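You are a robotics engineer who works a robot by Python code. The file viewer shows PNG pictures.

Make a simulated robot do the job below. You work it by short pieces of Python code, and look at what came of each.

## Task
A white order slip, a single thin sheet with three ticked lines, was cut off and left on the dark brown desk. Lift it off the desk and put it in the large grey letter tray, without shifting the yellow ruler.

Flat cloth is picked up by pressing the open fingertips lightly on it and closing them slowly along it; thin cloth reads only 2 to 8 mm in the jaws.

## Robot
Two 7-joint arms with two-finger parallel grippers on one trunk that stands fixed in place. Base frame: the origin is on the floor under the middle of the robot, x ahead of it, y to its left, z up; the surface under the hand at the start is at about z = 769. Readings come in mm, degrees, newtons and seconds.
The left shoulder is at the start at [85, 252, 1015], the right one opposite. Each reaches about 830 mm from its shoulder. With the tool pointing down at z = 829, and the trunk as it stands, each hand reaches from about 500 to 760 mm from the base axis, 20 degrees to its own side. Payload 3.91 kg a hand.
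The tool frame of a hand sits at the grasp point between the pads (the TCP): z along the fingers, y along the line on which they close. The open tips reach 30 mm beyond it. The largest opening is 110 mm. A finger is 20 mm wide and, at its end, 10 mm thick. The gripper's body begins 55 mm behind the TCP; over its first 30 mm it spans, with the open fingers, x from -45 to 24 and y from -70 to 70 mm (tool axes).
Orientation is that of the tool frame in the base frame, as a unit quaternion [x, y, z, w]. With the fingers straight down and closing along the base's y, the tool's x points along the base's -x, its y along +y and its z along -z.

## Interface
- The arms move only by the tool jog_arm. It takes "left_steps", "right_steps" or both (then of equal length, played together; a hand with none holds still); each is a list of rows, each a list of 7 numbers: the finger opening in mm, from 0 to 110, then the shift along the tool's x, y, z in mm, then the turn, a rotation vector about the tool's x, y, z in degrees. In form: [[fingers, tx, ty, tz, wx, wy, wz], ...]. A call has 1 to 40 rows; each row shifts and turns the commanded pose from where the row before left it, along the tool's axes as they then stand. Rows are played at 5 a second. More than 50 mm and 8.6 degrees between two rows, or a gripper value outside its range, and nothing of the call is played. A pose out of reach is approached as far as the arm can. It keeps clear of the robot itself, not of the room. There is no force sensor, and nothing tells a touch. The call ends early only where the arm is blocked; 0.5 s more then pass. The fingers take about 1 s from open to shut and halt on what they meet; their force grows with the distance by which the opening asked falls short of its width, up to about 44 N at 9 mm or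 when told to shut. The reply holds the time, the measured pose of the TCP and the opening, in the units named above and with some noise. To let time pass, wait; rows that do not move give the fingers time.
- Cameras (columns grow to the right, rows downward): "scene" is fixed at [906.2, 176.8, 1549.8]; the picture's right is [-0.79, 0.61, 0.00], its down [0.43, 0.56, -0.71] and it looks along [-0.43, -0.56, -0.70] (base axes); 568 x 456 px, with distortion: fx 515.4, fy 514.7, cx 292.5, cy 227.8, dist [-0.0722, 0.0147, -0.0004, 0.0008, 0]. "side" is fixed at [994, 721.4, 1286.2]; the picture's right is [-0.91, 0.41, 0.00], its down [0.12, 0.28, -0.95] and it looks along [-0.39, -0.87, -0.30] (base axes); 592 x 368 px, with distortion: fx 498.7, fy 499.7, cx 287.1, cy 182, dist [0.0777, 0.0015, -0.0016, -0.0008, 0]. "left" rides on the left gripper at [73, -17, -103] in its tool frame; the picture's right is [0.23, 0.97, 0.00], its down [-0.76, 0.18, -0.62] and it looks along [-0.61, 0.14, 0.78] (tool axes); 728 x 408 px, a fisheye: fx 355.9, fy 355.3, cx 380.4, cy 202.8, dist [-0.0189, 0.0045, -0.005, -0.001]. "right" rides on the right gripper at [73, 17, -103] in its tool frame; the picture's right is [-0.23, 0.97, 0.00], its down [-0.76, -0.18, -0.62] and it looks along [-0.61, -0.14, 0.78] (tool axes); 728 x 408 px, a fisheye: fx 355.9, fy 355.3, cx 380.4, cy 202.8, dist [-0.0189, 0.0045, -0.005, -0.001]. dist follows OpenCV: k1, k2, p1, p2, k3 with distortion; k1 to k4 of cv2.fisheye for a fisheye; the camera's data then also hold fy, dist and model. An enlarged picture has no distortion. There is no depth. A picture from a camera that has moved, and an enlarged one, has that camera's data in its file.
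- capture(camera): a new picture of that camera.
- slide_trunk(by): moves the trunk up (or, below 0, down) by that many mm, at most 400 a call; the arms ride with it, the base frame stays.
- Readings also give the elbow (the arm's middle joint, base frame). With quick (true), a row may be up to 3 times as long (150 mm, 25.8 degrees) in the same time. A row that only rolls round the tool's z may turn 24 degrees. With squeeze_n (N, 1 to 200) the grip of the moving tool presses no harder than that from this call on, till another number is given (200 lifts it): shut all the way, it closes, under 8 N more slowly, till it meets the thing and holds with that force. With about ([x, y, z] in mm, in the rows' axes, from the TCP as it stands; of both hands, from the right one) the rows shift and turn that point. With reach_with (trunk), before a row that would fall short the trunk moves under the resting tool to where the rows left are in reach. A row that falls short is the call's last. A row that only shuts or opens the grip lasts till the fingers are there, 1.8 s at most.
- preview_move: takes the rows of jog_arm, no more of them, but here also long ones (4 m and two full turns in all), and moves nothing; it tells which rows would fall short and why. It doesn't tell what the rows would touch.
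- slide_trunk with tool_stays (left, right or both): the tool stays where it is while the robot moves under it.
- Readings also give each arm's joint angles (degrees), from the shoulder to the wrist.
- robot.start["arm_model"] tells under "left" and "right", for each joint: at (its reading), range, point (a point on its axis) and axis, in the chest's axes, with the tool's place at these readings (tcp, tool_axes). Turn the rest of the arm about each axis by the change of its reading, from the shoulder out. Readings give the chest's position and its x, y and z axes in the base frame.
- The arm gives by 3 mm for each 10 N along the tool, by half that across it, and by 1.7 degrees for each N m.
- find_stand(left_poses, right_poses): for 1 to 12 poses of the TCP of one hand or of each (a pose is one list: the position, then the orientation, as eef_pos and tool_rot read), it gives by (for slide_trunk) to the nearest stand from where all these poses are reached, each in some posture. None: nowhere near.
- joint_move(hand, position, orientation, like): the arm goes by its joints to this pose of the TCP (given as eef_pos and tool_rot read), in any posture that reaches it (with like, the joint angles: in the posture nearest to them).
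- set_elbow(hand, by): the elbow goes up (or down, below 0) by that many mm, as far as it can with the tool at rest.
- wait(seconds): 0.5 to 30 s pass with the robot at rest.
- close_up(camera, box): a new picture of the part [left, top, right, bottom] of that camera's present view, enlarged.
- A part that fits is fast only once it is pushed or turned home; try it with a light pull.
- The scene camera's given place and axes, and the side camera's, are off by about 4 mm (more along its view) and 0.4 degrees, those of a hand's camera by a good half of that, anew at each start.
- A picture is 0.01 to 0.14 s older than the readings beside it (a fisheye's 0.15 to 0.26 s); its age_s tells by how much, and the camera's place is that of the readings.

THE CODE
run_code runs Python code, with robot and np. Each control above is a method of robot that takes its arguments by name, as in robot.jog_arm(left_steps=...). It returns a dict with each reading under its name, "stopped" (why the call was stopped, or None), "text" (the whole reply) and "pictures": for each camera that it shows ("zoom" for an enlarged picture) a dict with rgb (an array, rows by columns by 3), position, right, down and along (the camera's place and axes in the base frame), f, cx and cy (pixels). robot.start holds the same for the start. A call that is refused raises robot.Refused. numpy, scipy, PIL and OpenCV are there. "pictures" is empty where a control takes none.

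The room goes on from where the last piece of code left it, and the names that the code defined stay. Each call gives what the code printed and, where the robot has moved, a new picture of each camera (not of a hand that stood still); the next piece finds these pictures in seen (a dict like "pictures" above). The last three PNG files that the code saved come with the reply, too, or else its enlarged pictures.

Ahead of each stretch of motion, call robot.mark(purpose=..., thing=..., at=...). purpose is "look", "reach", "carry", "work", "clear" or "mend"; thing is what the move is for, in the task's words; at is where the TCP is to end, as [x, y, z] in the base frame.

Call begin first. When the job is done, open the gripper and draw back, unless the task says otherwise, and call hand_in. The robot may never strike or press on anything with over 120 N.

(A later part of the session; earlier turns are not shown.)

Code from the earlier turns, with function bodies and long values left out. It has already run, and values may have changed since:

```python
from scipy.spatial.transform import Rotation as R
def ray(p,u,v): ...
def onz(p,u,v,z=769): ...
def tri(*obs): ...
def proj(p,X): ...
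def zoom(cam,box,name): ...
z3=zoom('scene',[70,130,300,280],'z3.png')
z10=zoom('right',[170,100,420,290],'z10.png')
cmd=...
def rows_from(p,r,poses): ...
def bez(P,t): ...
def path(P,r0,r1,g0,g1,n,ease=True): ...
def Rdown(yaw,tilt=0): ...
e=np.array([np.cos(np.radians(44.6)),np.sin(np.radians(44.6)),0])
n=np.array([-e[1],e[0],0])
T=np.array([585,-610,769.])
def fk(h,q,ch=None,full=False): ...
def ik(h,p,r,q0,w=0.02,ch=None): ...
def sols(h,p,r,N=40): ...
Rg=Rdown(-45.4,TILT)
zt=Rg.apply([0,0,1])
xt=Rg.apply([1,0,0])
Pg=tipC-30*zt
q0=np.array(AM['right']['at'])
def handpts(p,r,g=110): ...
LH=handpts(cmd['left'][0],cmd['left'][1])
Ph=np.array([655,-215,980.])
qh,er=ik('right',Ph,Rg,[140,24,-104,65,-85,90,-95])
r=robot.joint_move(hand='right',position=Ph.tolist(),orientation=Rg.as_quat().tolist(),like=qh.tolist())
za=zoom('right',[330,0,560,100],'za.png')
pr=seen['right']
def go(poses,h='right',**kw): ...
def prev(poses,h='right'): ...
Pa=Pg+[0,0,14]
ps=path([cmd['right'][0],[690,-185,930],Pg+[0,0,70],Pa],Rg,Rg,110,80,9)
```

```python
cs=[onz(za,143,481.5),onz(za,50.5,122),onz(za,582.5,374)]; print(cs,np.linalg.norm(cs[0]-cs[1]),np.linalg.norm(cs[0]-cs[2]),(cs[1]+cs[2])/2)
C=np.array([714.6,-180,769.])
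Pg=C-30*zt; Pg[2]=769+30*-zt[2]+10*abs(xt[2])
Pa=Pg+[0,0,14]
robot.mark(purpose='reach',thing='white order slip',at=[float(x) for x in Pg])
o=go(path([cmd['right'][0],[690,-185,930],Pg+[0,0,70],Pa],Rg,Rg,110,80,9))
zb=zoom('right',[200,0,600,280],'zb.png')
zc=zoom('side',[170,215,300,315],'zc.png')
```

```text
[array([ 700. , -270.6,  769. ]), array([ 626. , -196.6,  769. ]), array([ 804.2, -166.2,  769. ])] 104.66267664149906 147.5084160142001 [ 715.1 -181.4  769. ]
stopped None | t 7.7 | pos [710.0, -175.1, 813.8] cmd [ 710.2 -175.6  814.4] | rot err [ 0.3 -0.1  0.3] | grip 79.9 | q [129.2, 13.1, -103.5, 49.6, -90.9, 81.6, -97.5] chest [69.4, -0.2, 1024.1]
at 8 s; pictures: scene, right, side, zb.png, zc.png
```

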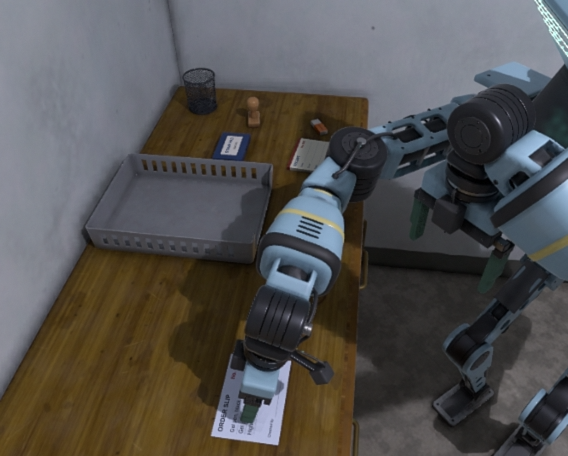

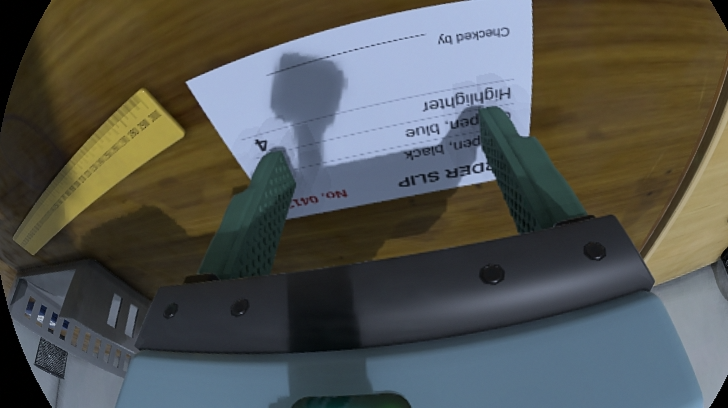

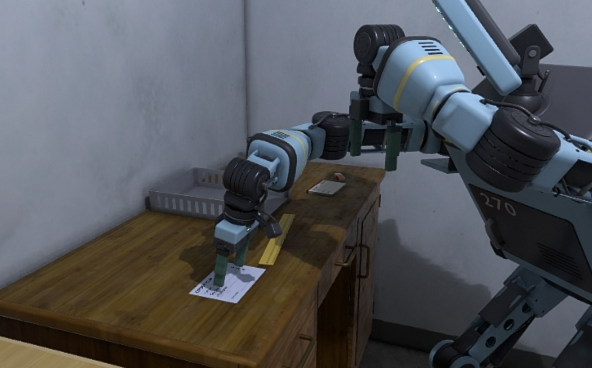

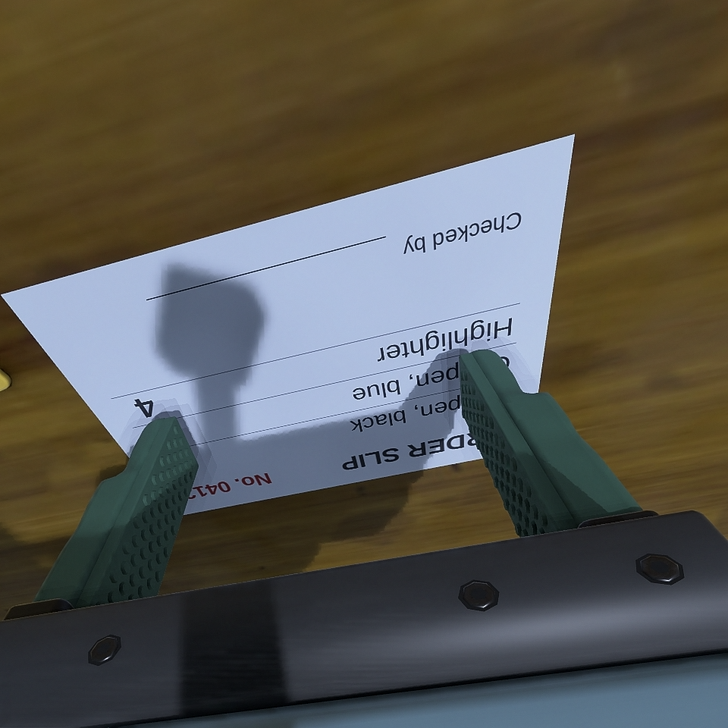

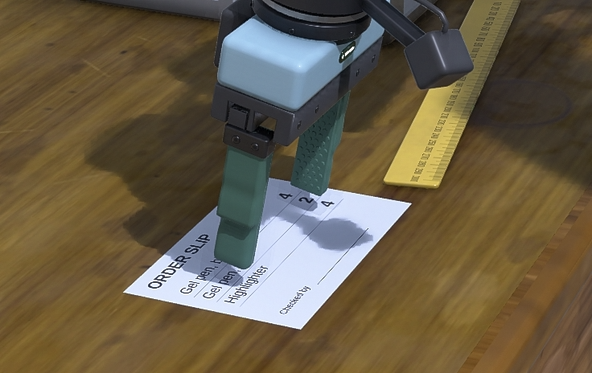

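```python
for a,b in [((50.5,122),(1.5,294.5)),((195,131.5),(147,299.5)),((450,55),(385.5,237)),((579.5,145.5),(520,303.5)),((121,274.5),(111,398))]:
    print(tri((za,*a),(zb,*b)),onz(zb,*b),onz(za,*a))
for z in (767,768,769,770,771):
    print(z,np.linalg.norm(onz(zb,1.5,294.5,z)-onz(zb,575,134.5,z)))
print(zb['position'],onz(zb,575,134.5))
```

```text
(array([ 625.4, -195.8,  771.7]), [np.float64(0.3948253861842232), np.float64(0.3948253861842922)]) [ 624.4 -197.6  769. ] [ 626.  -196.6  769. ]
(array([ 659. , -178. ,  771.5]), [np.float64(0.33964440840004156), np.float64(0.3396444084001816)]) [ 658.7 -179.4  769. ] [ 659.8 -178.5  769. ]
(array([ 705.9, -131.6,  770.7]), [np.float64(0.366747597846298), np.float64(0.36674759784606226)]) [ 706.2 -132.1  769. ] [ 706.9 -131.5  769. ]
(array([ 751.3, -126.7,  769.8]), [np.float64(0.13072225344887023), np.float64(0.13072225344861718)]) [ 751.7 -126.9  769. ] [ 751.8 -126.6  769. ]
(array([ 659.3, -217.3,  771.7]), [np.float64(0.48629504496432724), np.float64(0.48629504496444026)]) [ 658.8 -219.6  769. ] [ 660.3 -218.2  769. ]
767 151.19588988238692
768 150.05392696786737
769 148.91196405334782
770 147.7700011388283
771 146.62803822430877
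[656.9 -96.9 899.4] [729.6 -92.3 769. ]
at 8 s; pictures: none, as the robot has not moved
```

```python
P=Pg.copy()
robot.mark(purpose='reach',thing='white order slip',at=[float(Pg[0]),float(Pg[1]),799.0])
o=go([([P[0],P[1],z],Rg,80) for z in (809,804.5,801.5,799.8,798.8)])
zb2=zoom('right',[200,0,600,280],'zb.png')
zc=zoom('side',[180,245,280,311],'zc.png')
```

```text
stopped None | t 8.9 | pos [709.7, -175.9, 801.7] cmd [ 710.2 -175.6  798.8] | rot err [ 0.1 -0.3  0.3] | grip 79.9 | q [128.1, 13.1, -103.7, 49.6, -91.5, 80.3, -97.1] chest [67.9, 0.7, 1024.3]
at 9 s; pictures: scene, right, side, zb.png, zc.png
```

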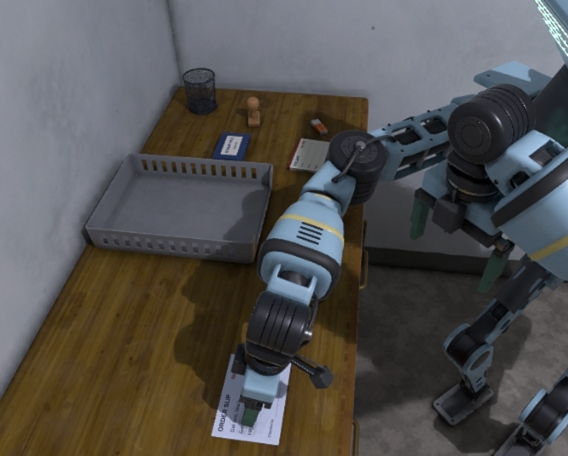

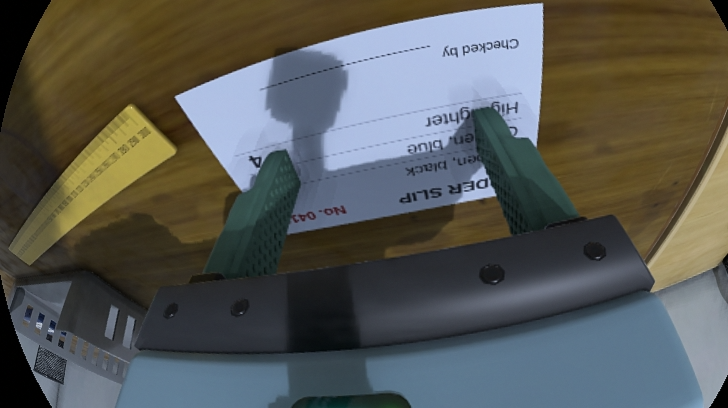

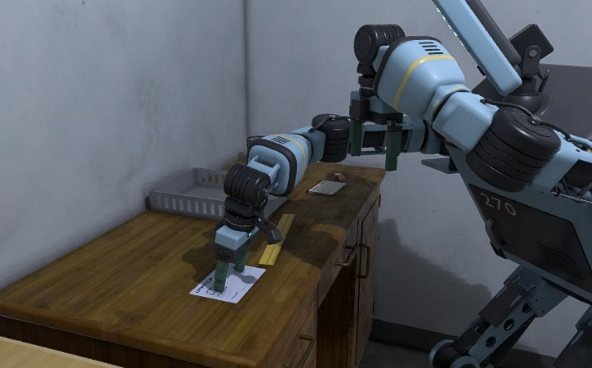

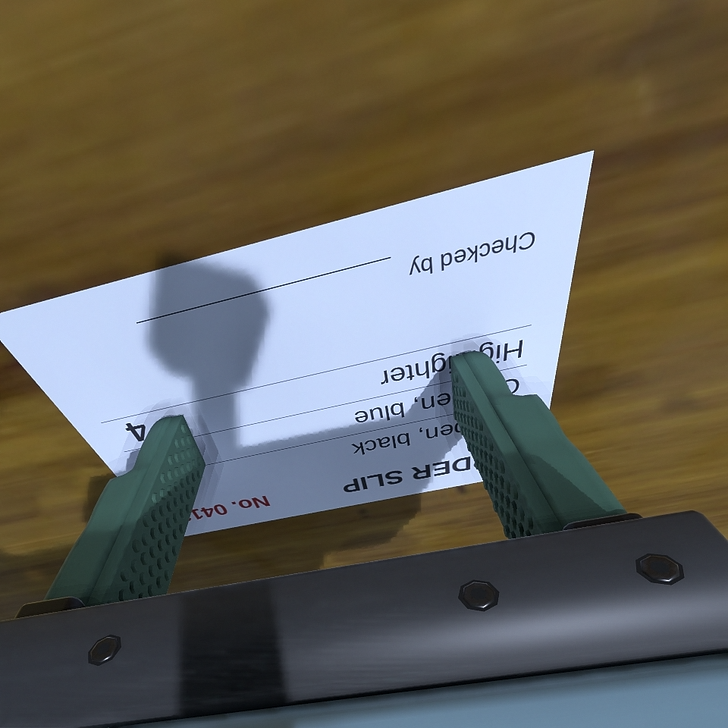

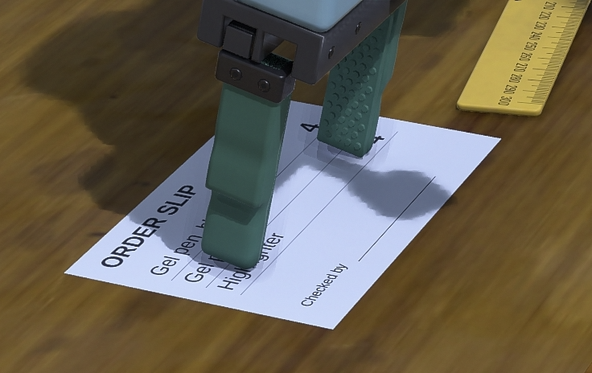

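```python
robot.mark(purpose='reach',thing='white order slip',at=[float(Pg[0]),float(Pg[1]),801.0])
o=go([([P[0],P[1],799.6],Rg,g) for g in (76,72,68,64)])
zb2=zoom('right',[200,0,600,280],'zb.png')
zc=zoom('side',[180,245,280,311],'zc.png')
```

```text
stopped None | t 15.4 | pos [709.6, -176.0, 801.7] cmd [ 710.2 -175.6  799.6] | rot err [-0.1 -0.1 -0.1] | grip 63.6 | q [128.1, 13.2, -103.6, 49.6, -91.4, 80.3, -97.5] chest [68.0, 0.6, 1024.3]
at 15 s; pictures: scene, right, side, zb.png, zc.png
```

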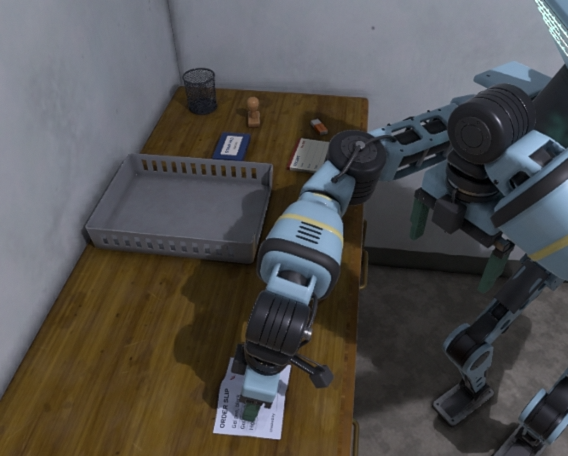

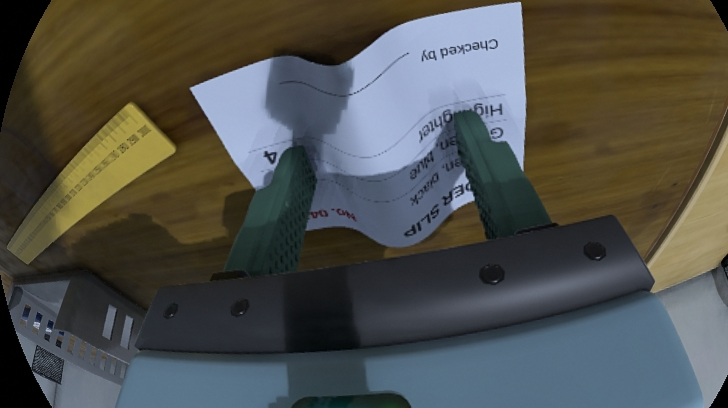

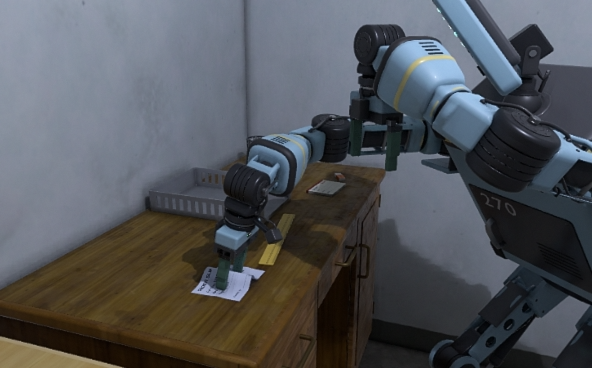

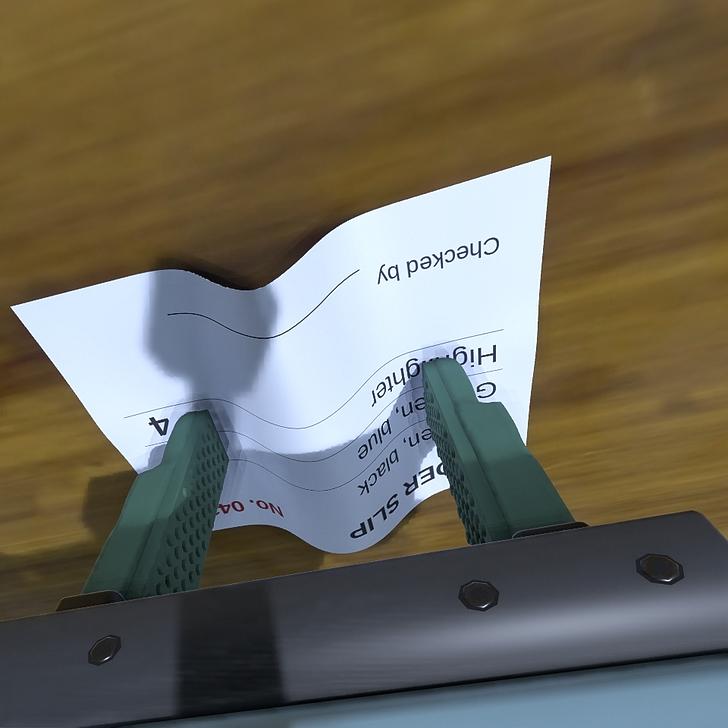

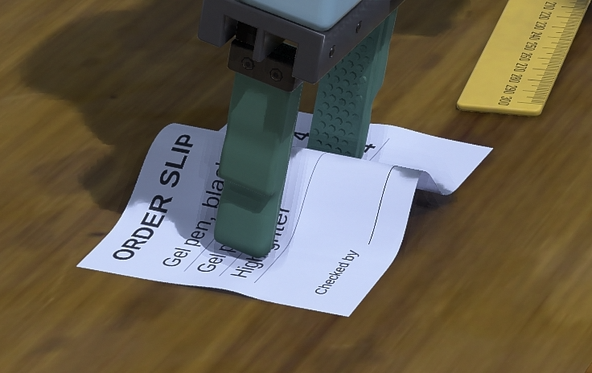

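```python
o=go([([P[0],P[1],z],Rg,g) for g,z in zip(np.linspace(59.5,8,12),np.linspace(799.7,800.3,12))])
zb2=zoom('right',[200,0,600,280],'zb.png')
zc=zoom('side',[180,245,280,311],'zc.png')
zd=zoom('scene',[200,345,310,450],'zd.png')
```

```text
stopped None | t 34.2 | pos [709.8, -176.3, 801.7] cmd [ 710.2 -175.6  800.3] | rot err [-0.3 -0.3  0.2] | grip 7.6 | q [128.1, 13.3, -103.6, 49.9, -91.6, 80.2, -97.1] chest [68.1, 0.6, 1024.3]
at 34 s; pictures: scene, right, side, zb.png, zc.png, zd.png
```

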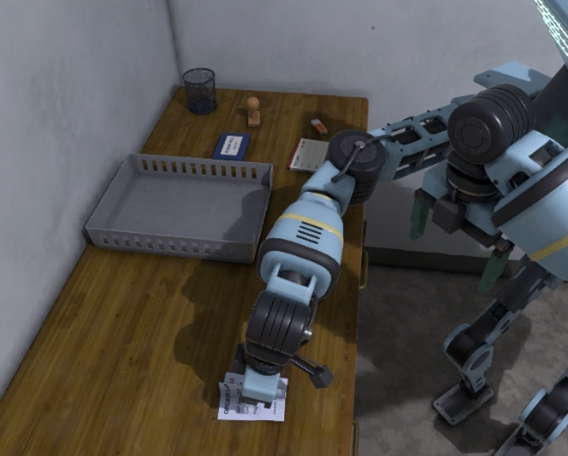

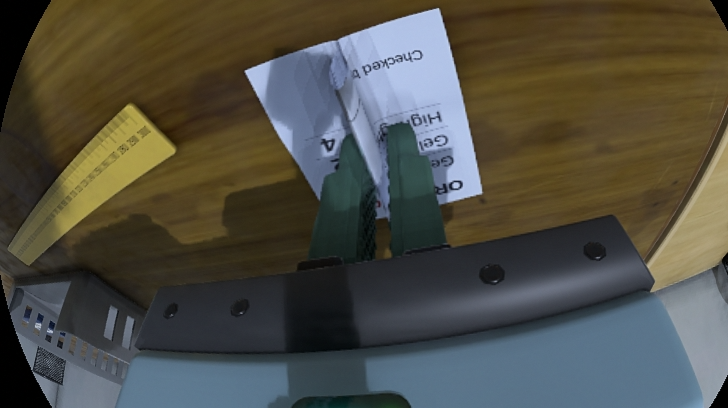

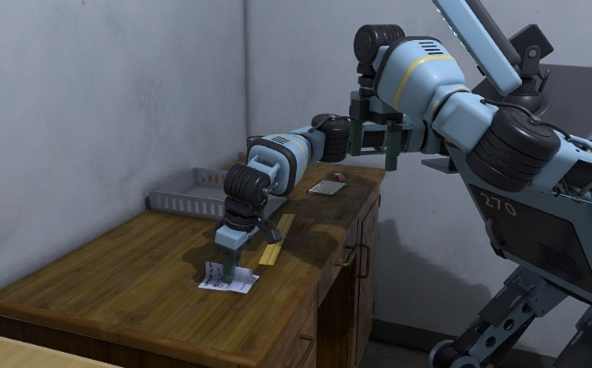

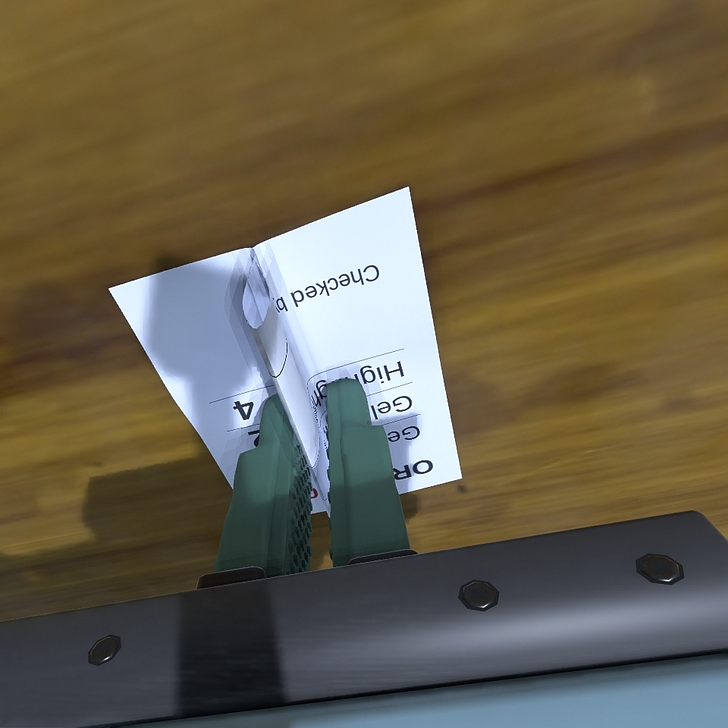

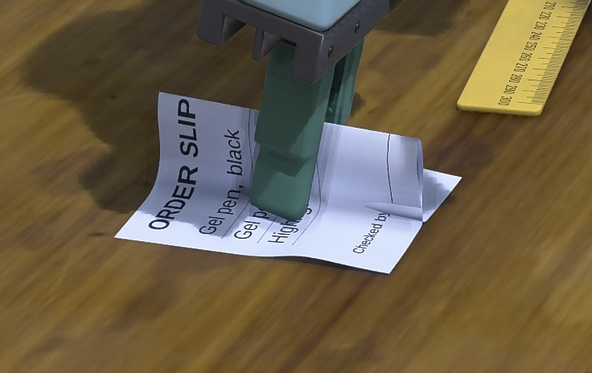

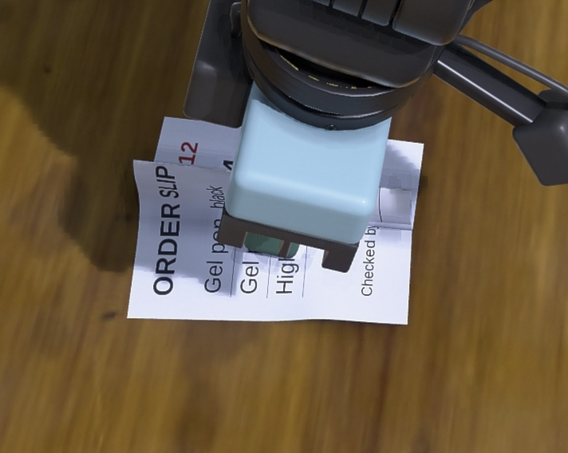

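```python
robot.mark(purpose='reach',thing='white order slip',at=[float(P[0]),float(P[1]),801.0])
o=go([([P[0],P[1],800.6],Rg,4)])
Pt=T+n*45; 
robot.mark(purpose='carry',thing='white order slip',at=[float(Pt[0]),float(Pt[1]),812.0])
o=go([(np.array([P[0],P[1],z])+n*k,Rg,4) for z,k in ((804,0),(811,0),(822,1),(836,3),(850,5),(860,7))])
zb2=zoom('right',[200,0,600,280],'zb.png')
zc=zoom('side',[170,215,300,315],'zc.png')
```

```text
stopped None | t 35.0 | pos [710.6, -176.9, 800.6] cmd [ 710.2 -175.6  800.6] | rot err [-0.2 -0.   0.2] | grip 3.7 | q [128.0, 13.1, -103.4, 49.2, -91.3, 80.4, -97.6] chest [68.2, 0.6, 1024.2]
stopped None | t 36.6 | pos [704.9, -169.3, 860.2] cmd [ 705.3 -170.6  860. ] | rot err [-0.2 -0.   0.2] | grip 4.0 | q [133.2, 13.6, -101.6, 51.1, -89.7, 85.7, -97.3] chest [68.2, 0.6, 1024.2]
at 37 s; pictures: scene, right, side, zb.png, zc.png
```

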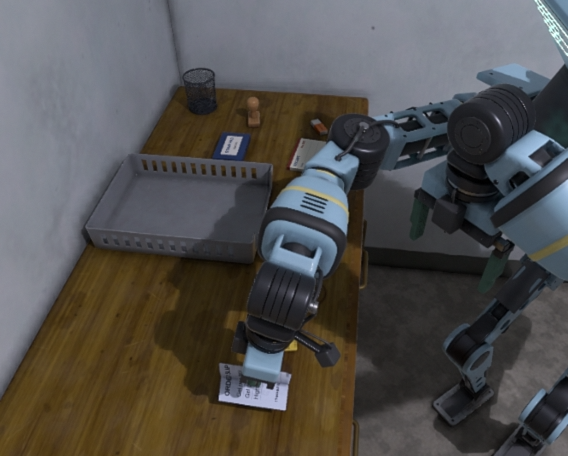

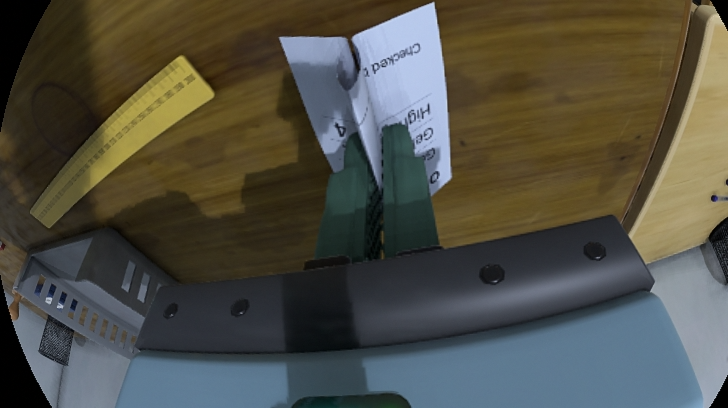

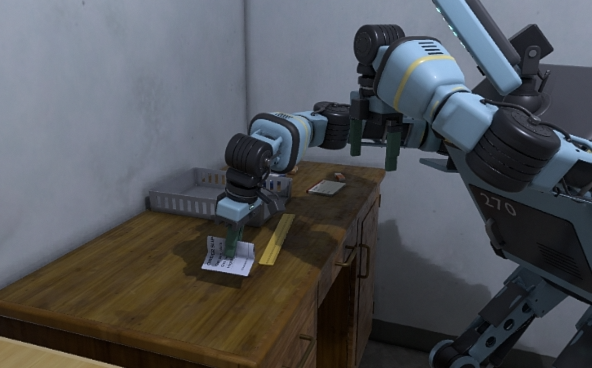

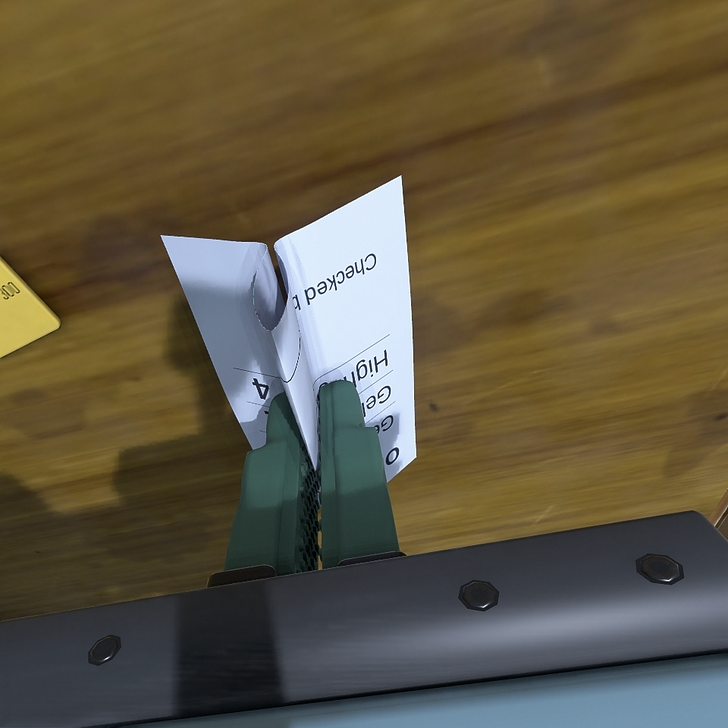

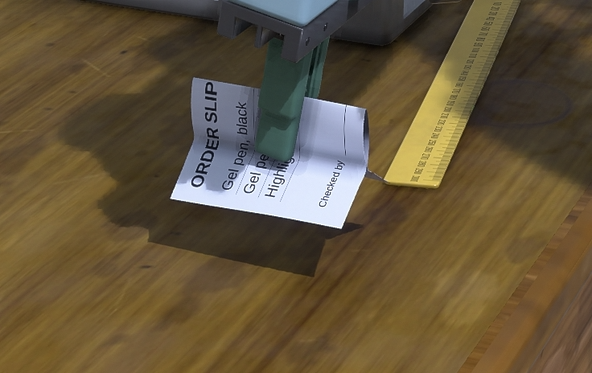

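```python
tc=[onz(z3,*p,z=837) for p in [(42,281),(152,101),(500,128),(457,312)]]; print(tc,np.mean(tc,axis=0))
print('front corners by hand camera',onz(z10,183,224,837),onz(z10,636,430,837))
T=np.mean(tc,axis=0)+[0,-3,0]; T[2]=769
Pt=T+n*25; print(Pt)
p=cmd['right'][0]
ps=path([p,[p[0]-10,p[1]+0,960],[630,-380,975],[Pt[0]+5,Pt[1]+20,965],[Pt[0],Pt[1],880]],Rg,Rg,4,4,22)
for a in ps: print(a[0], round(a[0]@e))
print('near wall e',tc[0]@e,tc[3]@e,'far',tc[1]@e,tc[2]@e)
prev(ps+[([Pt[0],Pt[1],805],Rg,4)])
```

```text
[array([ 789.6, -645.4,  837. ]), array([ 613.8, -816.4,  837. ]), array([ 377.5, -580.8,  837. ]), array([ 543.7, -410.9,  837. ])] [ 581.1 -613.4  837. ]
front corners by hand camera [ 376.1 -597.5  837. ] [ 551.7 -416.7  837. ]
[ 563.6 -598.6  769. ]
[ 704.1 -171.4  870. ] 381
[ 702.  -174.5  881.2] 377
[ 698.9 -180.9  893.1] 371
[ 694.5 -191.2  905.1] 360
[ 688.8 -206.   916.6] 346
[ 681.8 -225.4  927.2] 327
[ 673.5 -249.4  936.4] 304
[ 664.  -277.5  944. ] 278
[ 653.7 -308.9  949.9] 249
[ 642.7 -342.8  953.8] 217
[ 631.5 -377.9  955.6] 184
[ 620.4 -413.   955.5] 152
[ 609.7 -447.1  953.3] 120
[ 599.8 -479.1  949.3] 91
[ 590.9 -507.9  943.5] 64
[ 583.2 -532.9  936.1] 41
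[ 576.8 -553.7  927.5] 22
[ 571.9 -570.1  918. ] 7
[ 568.2 -582.3  908. ] -4
[ 565.8 -590.6  898. ] -12
[ 564.3 -595.8  888.5] -17
[ 563.6 -598.6  880. ] -19
near wall e 109.01722903296982 98.60848969169454 far -136.17168622402664 -139.02214456953934
every row is in reach
at 37 s; pictures: scene, side
```

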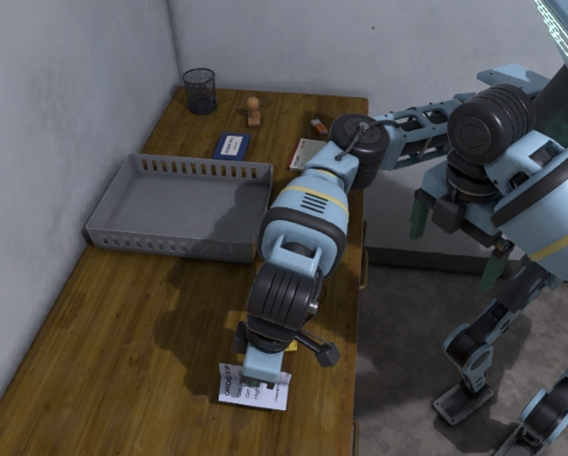

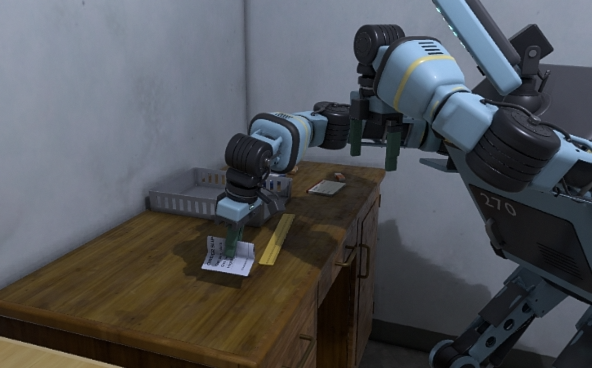

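```python
robot.mark(purpose='carry',thing='white order slip',at=[float(Pt[0]),float(Pt[1]),808.0])
ps=path([p,[p[0]-10,p[1]+0,955],[630,-380,975],[Pt[0]+3,Pt[1]+12,965],[Pt[0],Pt[1],862]],Rg,Rg,4,4,22)
o=go(ps)
zb3=zoom('right',[100,0,660,300],'zb.png')
zc=zoom('side',[130,120,320,250],'zc.png')
zd=zoom('scene',[70,130,300,280],'zd.png')
```

```text
stopped None | t 41.5 | pos [562.3, -598.6, 862.4] cmd [ 563.6 -598.6  862. ] | rot err [ 0.  -0.1  0. ] | grip 4.0 | q [141.5, 69.2, -106.9, 72.5, -93.1, 82.3, -131.5] chest [69.5, -1.1, 1022.6]
at 41 s; pictures: scene, right, side, zb.png, zc.png, zd.png
```

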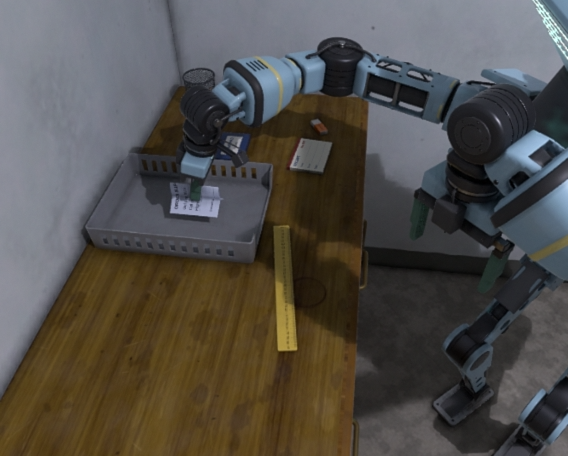

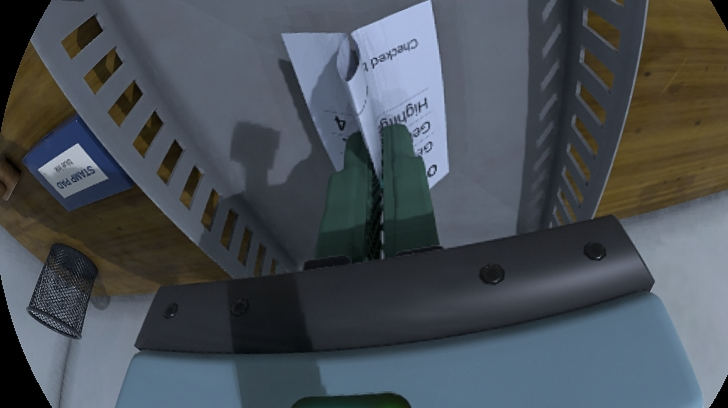

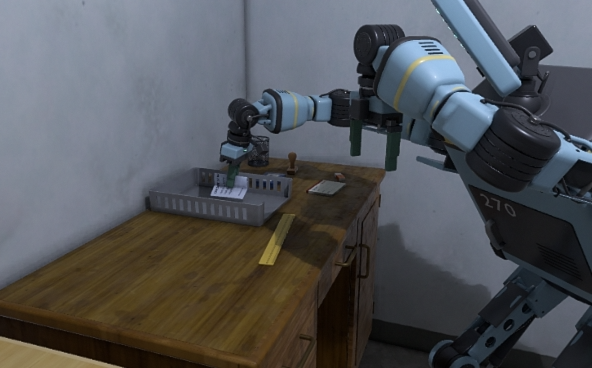

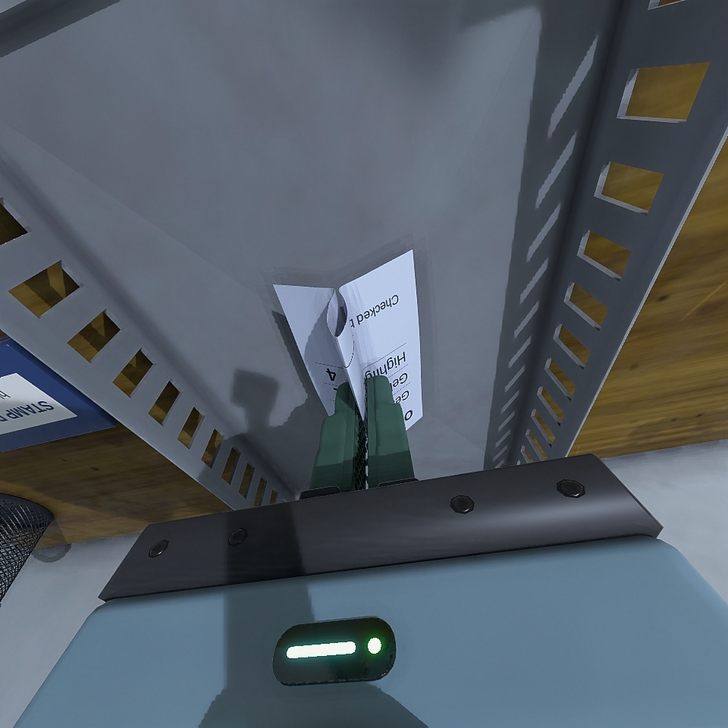

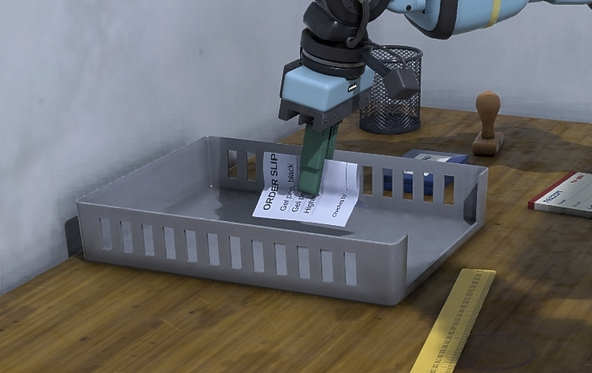

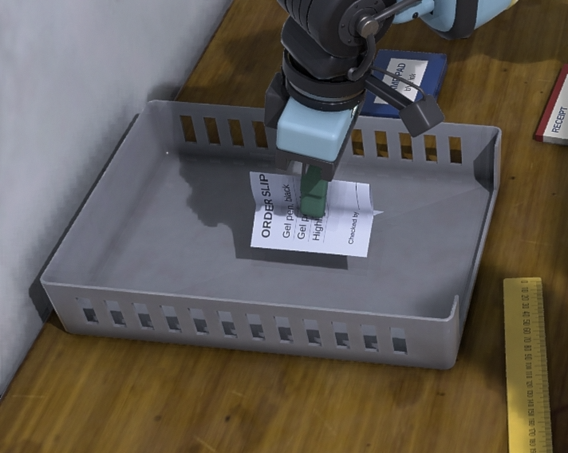

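```python
robot.mark(purpose='carry',thing='white order slip',at=[float(Pt[0]),float(Pt[1]),816.0])
o=go([([Pt[0],Pt[1],z],Rg,4) for z in (852,841,831,823,818,816)])
robot.mark(purpose='clear',thing='white order slip',at=[float(Pt[0]),float(Pt[1]),816.0])
o=go([([Pt[0],Pt[1],816],Rg,g) for g in (9,16,24,33,43,54,66,78,90)])
zb3=zoom('right',[150,0,620,300],'zb.png')
zc=zoom('side',[130,120,320,250],'zc.png')
zd=zoom('scene',[70,130,300,280],'zd.png')
```

```text
stopped None | t 43.0 | pos [563.0, -598.2, 815.2] cmd [ 563.6 -598.6  816. ] | rot err [ 0.  -0.1  0. ] | grip 4.0 | q [136.1, 69.3, -107.4, 72.6, -93.4, 76.4, -130.7] chest [69.4, -1.1, 1022.6]
stopped None | t 56.0 | pos [563.0, -598.2, 815.2] cmd [ 563.6 -598.6  816. ] | rot err [ 0.  -0.1  0. ] | grip 90.2 | q [136.1, 69.3, -107.4, 72.6, -93.4, 76.4, -130.7] chest [69.5, -1.1, 1022.6]
at 56 s; pictures: scene, right, side, zb.png, zc.png, zd.png
```

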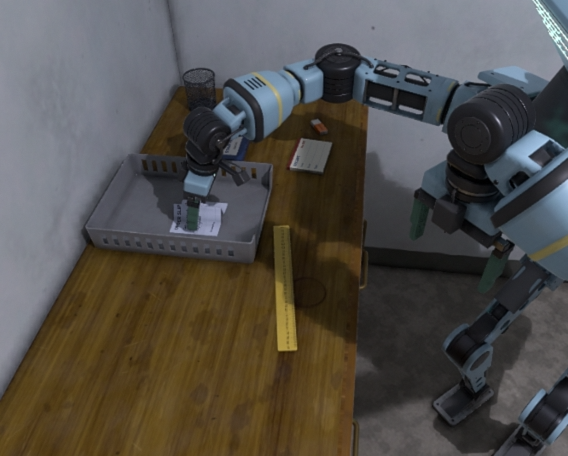

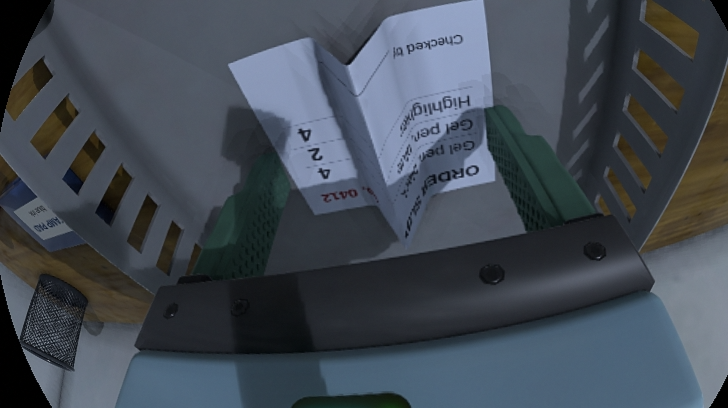

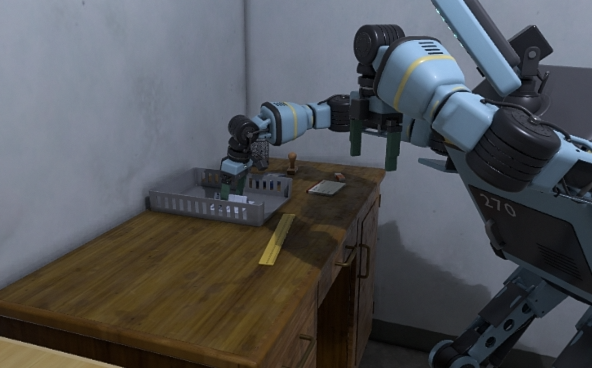

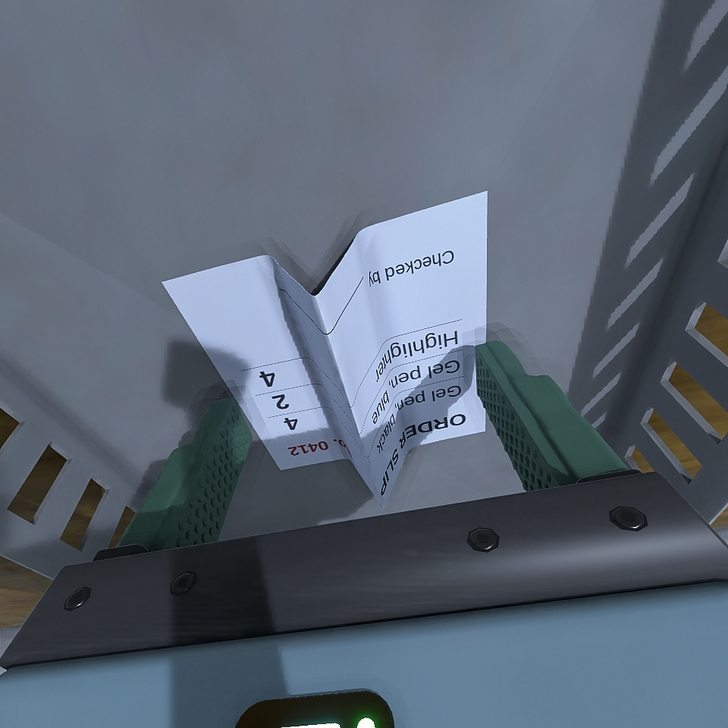

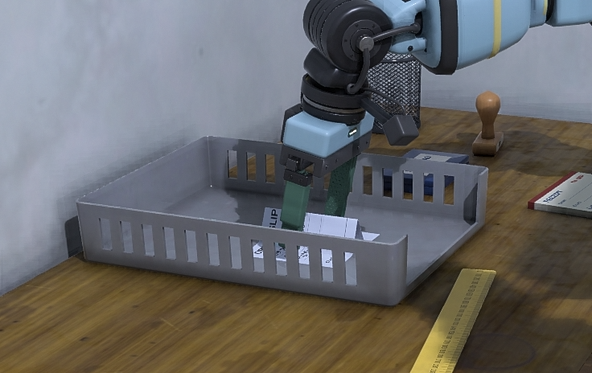

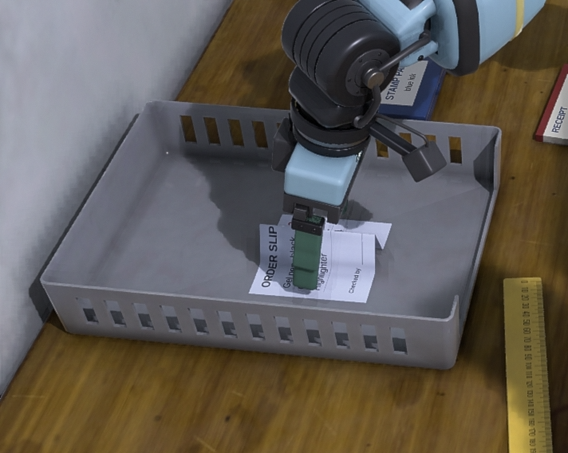

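```python
def en(X): return np.array([(X-Pt)@e,(X-Pt)@n,X[2]])
print('corner tri',tri((zb3,487,191),(zd,367,303)),tri((zb3,162,282),(zd,392,223)),tri((zb3,486,432),(zd,248,293)))
print('ridge end',tri((zb3,317,294),(zd,376,235)),tri((zb3,317,294),(zc,360,218)))
for nm,pp in dict(c1=(162,282),c2=(487,191),c3=(486,432),c4=(281,470),f1=(272,256),f2=(358,231),f3=(350,459),f4=(413,447)).items(): print(nm,en(onz(zb3,*pp,774)))
for z in (771,773,775,777,779): print(z,np.linalg.norm(onz(zb3,487,191,z)-onz(zb3,486,432,z)),np.linalg.norm(onz(zb3,162,282,z)-onz(zb3,281,470,z)))
ze=zoom('scene',[160,185,240,245],'ze.png')
zf=zoom('side',[195,170,275,222],'zf.png')
```

```text
corner tri (array([ 567.4, -527.1,  770.1]), [np.float64(4.098939107598481), np.float64(4.098939107598419)]) (array([ 493.1, -602.4,  769.5]), [np.float64(3.989300414183589), np.float64(3.989300414183702)]) (array([ 642.5, -598.8,  773.6]), [np.float64(3.5134816486515397), np.float64(3.513481648651552)])
ridge end (array([ 531.4, -562.7,  805.4]), [np.float64(4.131154643567616), np.float64(4.131154643567668)]) (array([ 535., -566.,  810.]), [np.float64(2.46813455923071), np.float64(2.4681345592308426)])
c1 [-51.6  44.1 774. ]
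c2 [ 52.1  45.3 774. ]
c3 [ 55.2 -60.1 774. ]
c4 [-50.7 -60.7 774. ]
f1 [-14.   43.2 774. ]
f2 [ 13.9  43.8 774. ]
f3 [-13.5 -61.9 774. ]
f4 [ 19.3 -61.4 774. ]
771 107.938523374598 107.28732436386264
773 106.2943722188539 105.6530924618998
775 104.65022106310985 104.01886055993694
777 103.00606990736566 102.38462865797403
779 101.3619187516217 100.75039675601116
at 56 s; pictures: ze.png, zf.png
```

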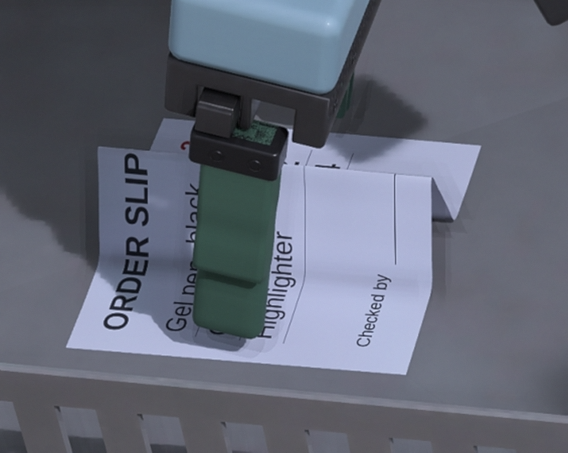

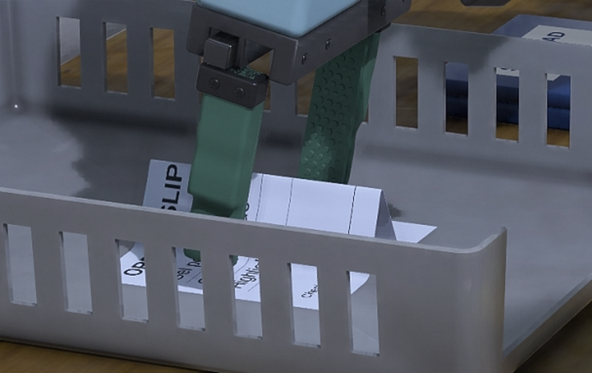

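```python
robot.mark(purpose='mend',thing='white order slip',at=[float(Pt[0]),float(Pt[1]),805.0])
Ps=Pt+e*1.0
o=go([([Ps[0],Ps[1],z],Rg,g) for z,g in ((816,72),(815,56),(813,48),(810,48),(807,48),(805,48),(804,48))])
zb3=zoom('right',[150,0,620,300],'zb.png')
ze=zoom('scene',[160,185,240,245],'ze.png')
```

```text
stopped None | t 58.1 | pos [564.2, -597.8, 805.2] cmd [ 564.3 -597.9  804. ] | rot err [ 0.  -0.1  0. ] | grip 48.2 | q [134.6, 69.0, -107.5, 72.1, -93.3, 74.9, -130.5] chest [69.3, -0.9, 1022.6]
at 58 s; pictures: scene, right, side, zb.png, ze.png
```

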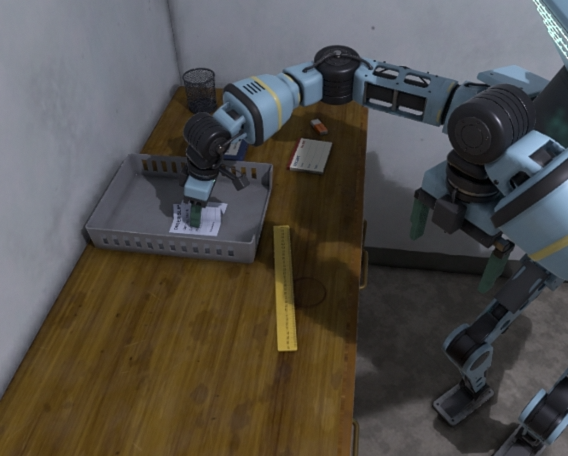

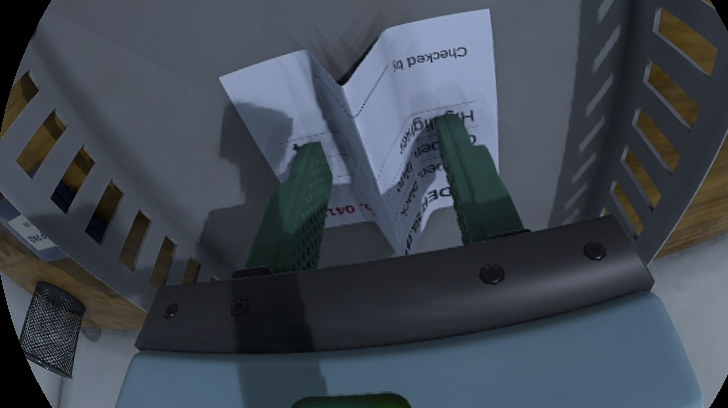

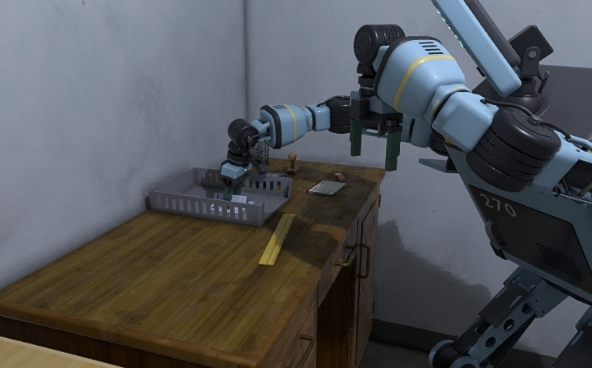

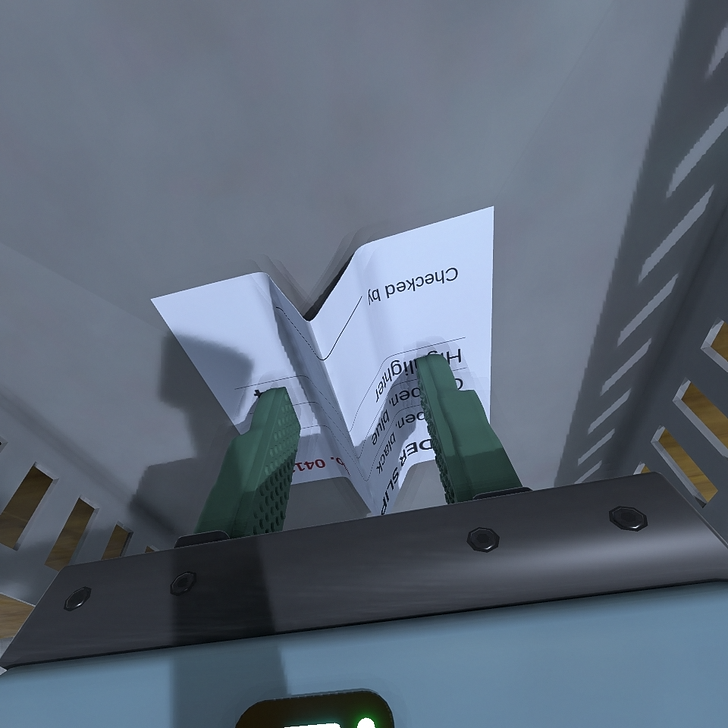

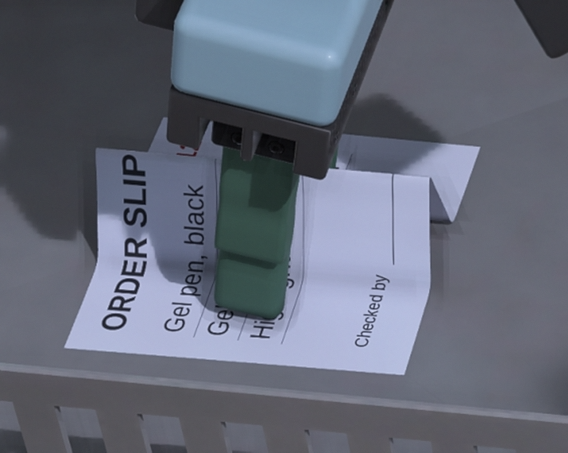

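```python
robot.mark(purpose='mend',thing='white order slip',at=[float(Ps[0]),float(Ps[1]),805.0])
o=go([([Ps[0],Ps[1],803.7],Rg,g) for g in np.linspace(52.5,92,10)])
zb3=zoom('right',[150,0,620,300],'zb.png')
ze=zoom('scene',[160,185,240,245],'ze.png')
```

```text
stopped None | t 60.5 | pos [563.7, -597.3, 805.2] cmd [ 564.3 -597.9  803.7] | rot err [-0.1 -0.2  0.1] | grip 91.2 | q [134.6, 69.2, -107.4, 72.6, -93.6, 74.8, -130.4] chest [69.3, -1.0, 1022.6]
at 61 s; pictures: scene, right, side, zb.png, ze.png
```

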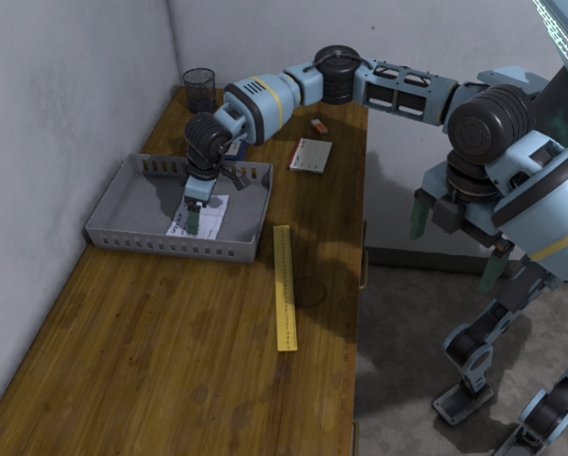

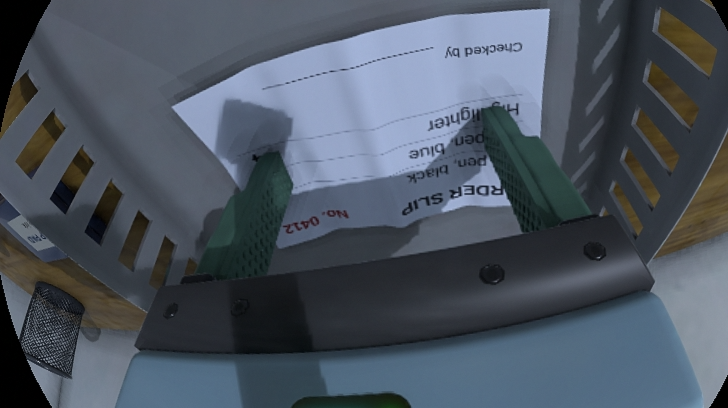

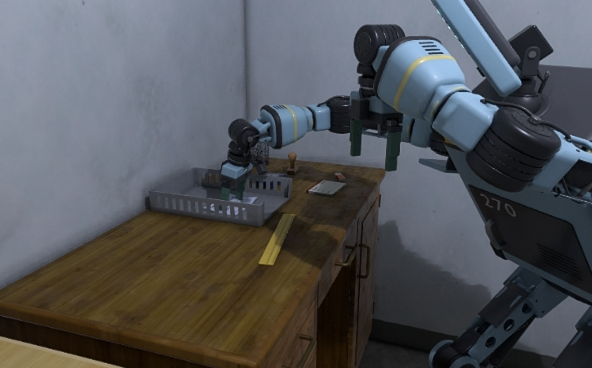

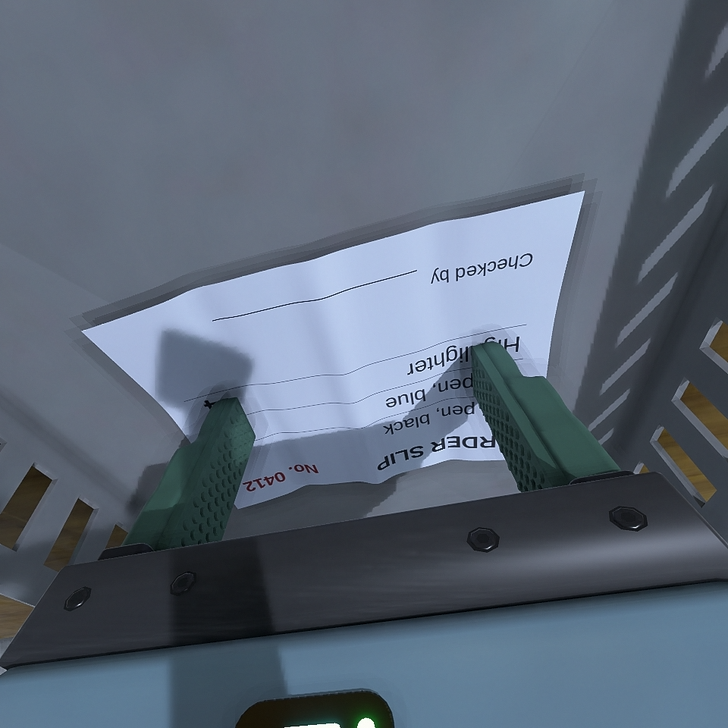

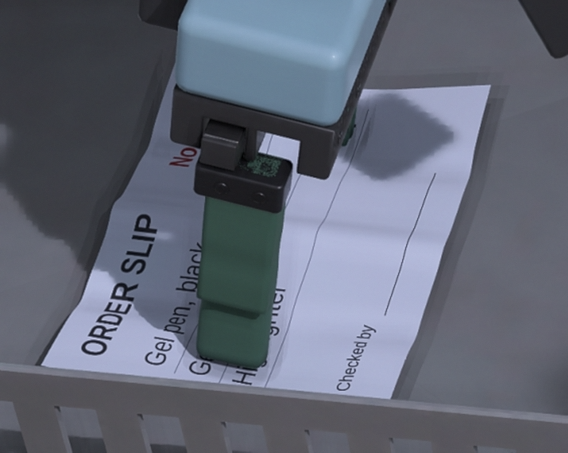

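```python
Pe=Ps+n*70; Pe[2]=960
robot.mark(purpose='clear',thing='white order slip',at=[float(x) for x in Pe])
ps=[([Ps[0],Ps[1],z],Rg,92) for z in (806,810,817)]
ps+=path([[Ps[0],Ps[1],817],[Ps[0],Ps[1],910],Pe],Rg,Rg,92,92,7)
o=go(ps)
zb3=zoom('right',[200,0,600,250],'zb.png')
zf=zoom('side',[130,140,320,250],'zf.png')
ze=zoom('scene',[70,130,300,280],'ze.png')
```

```text
stopped None | t 62.9 | pos [515.5, -549.7, 960.6] cmd [ 515.1 -548.   960. ] | rot err [-0.  -0.3  0. ] | grip 91.5 | q [149.5, 74.6, -98.3, 88.7, -94.5, 99.1, -122.5] chest [68.8, 0.2, 1026.8]
at 63 s; pictures: scene, right, side, zb.png, zf.png, ze.png
```

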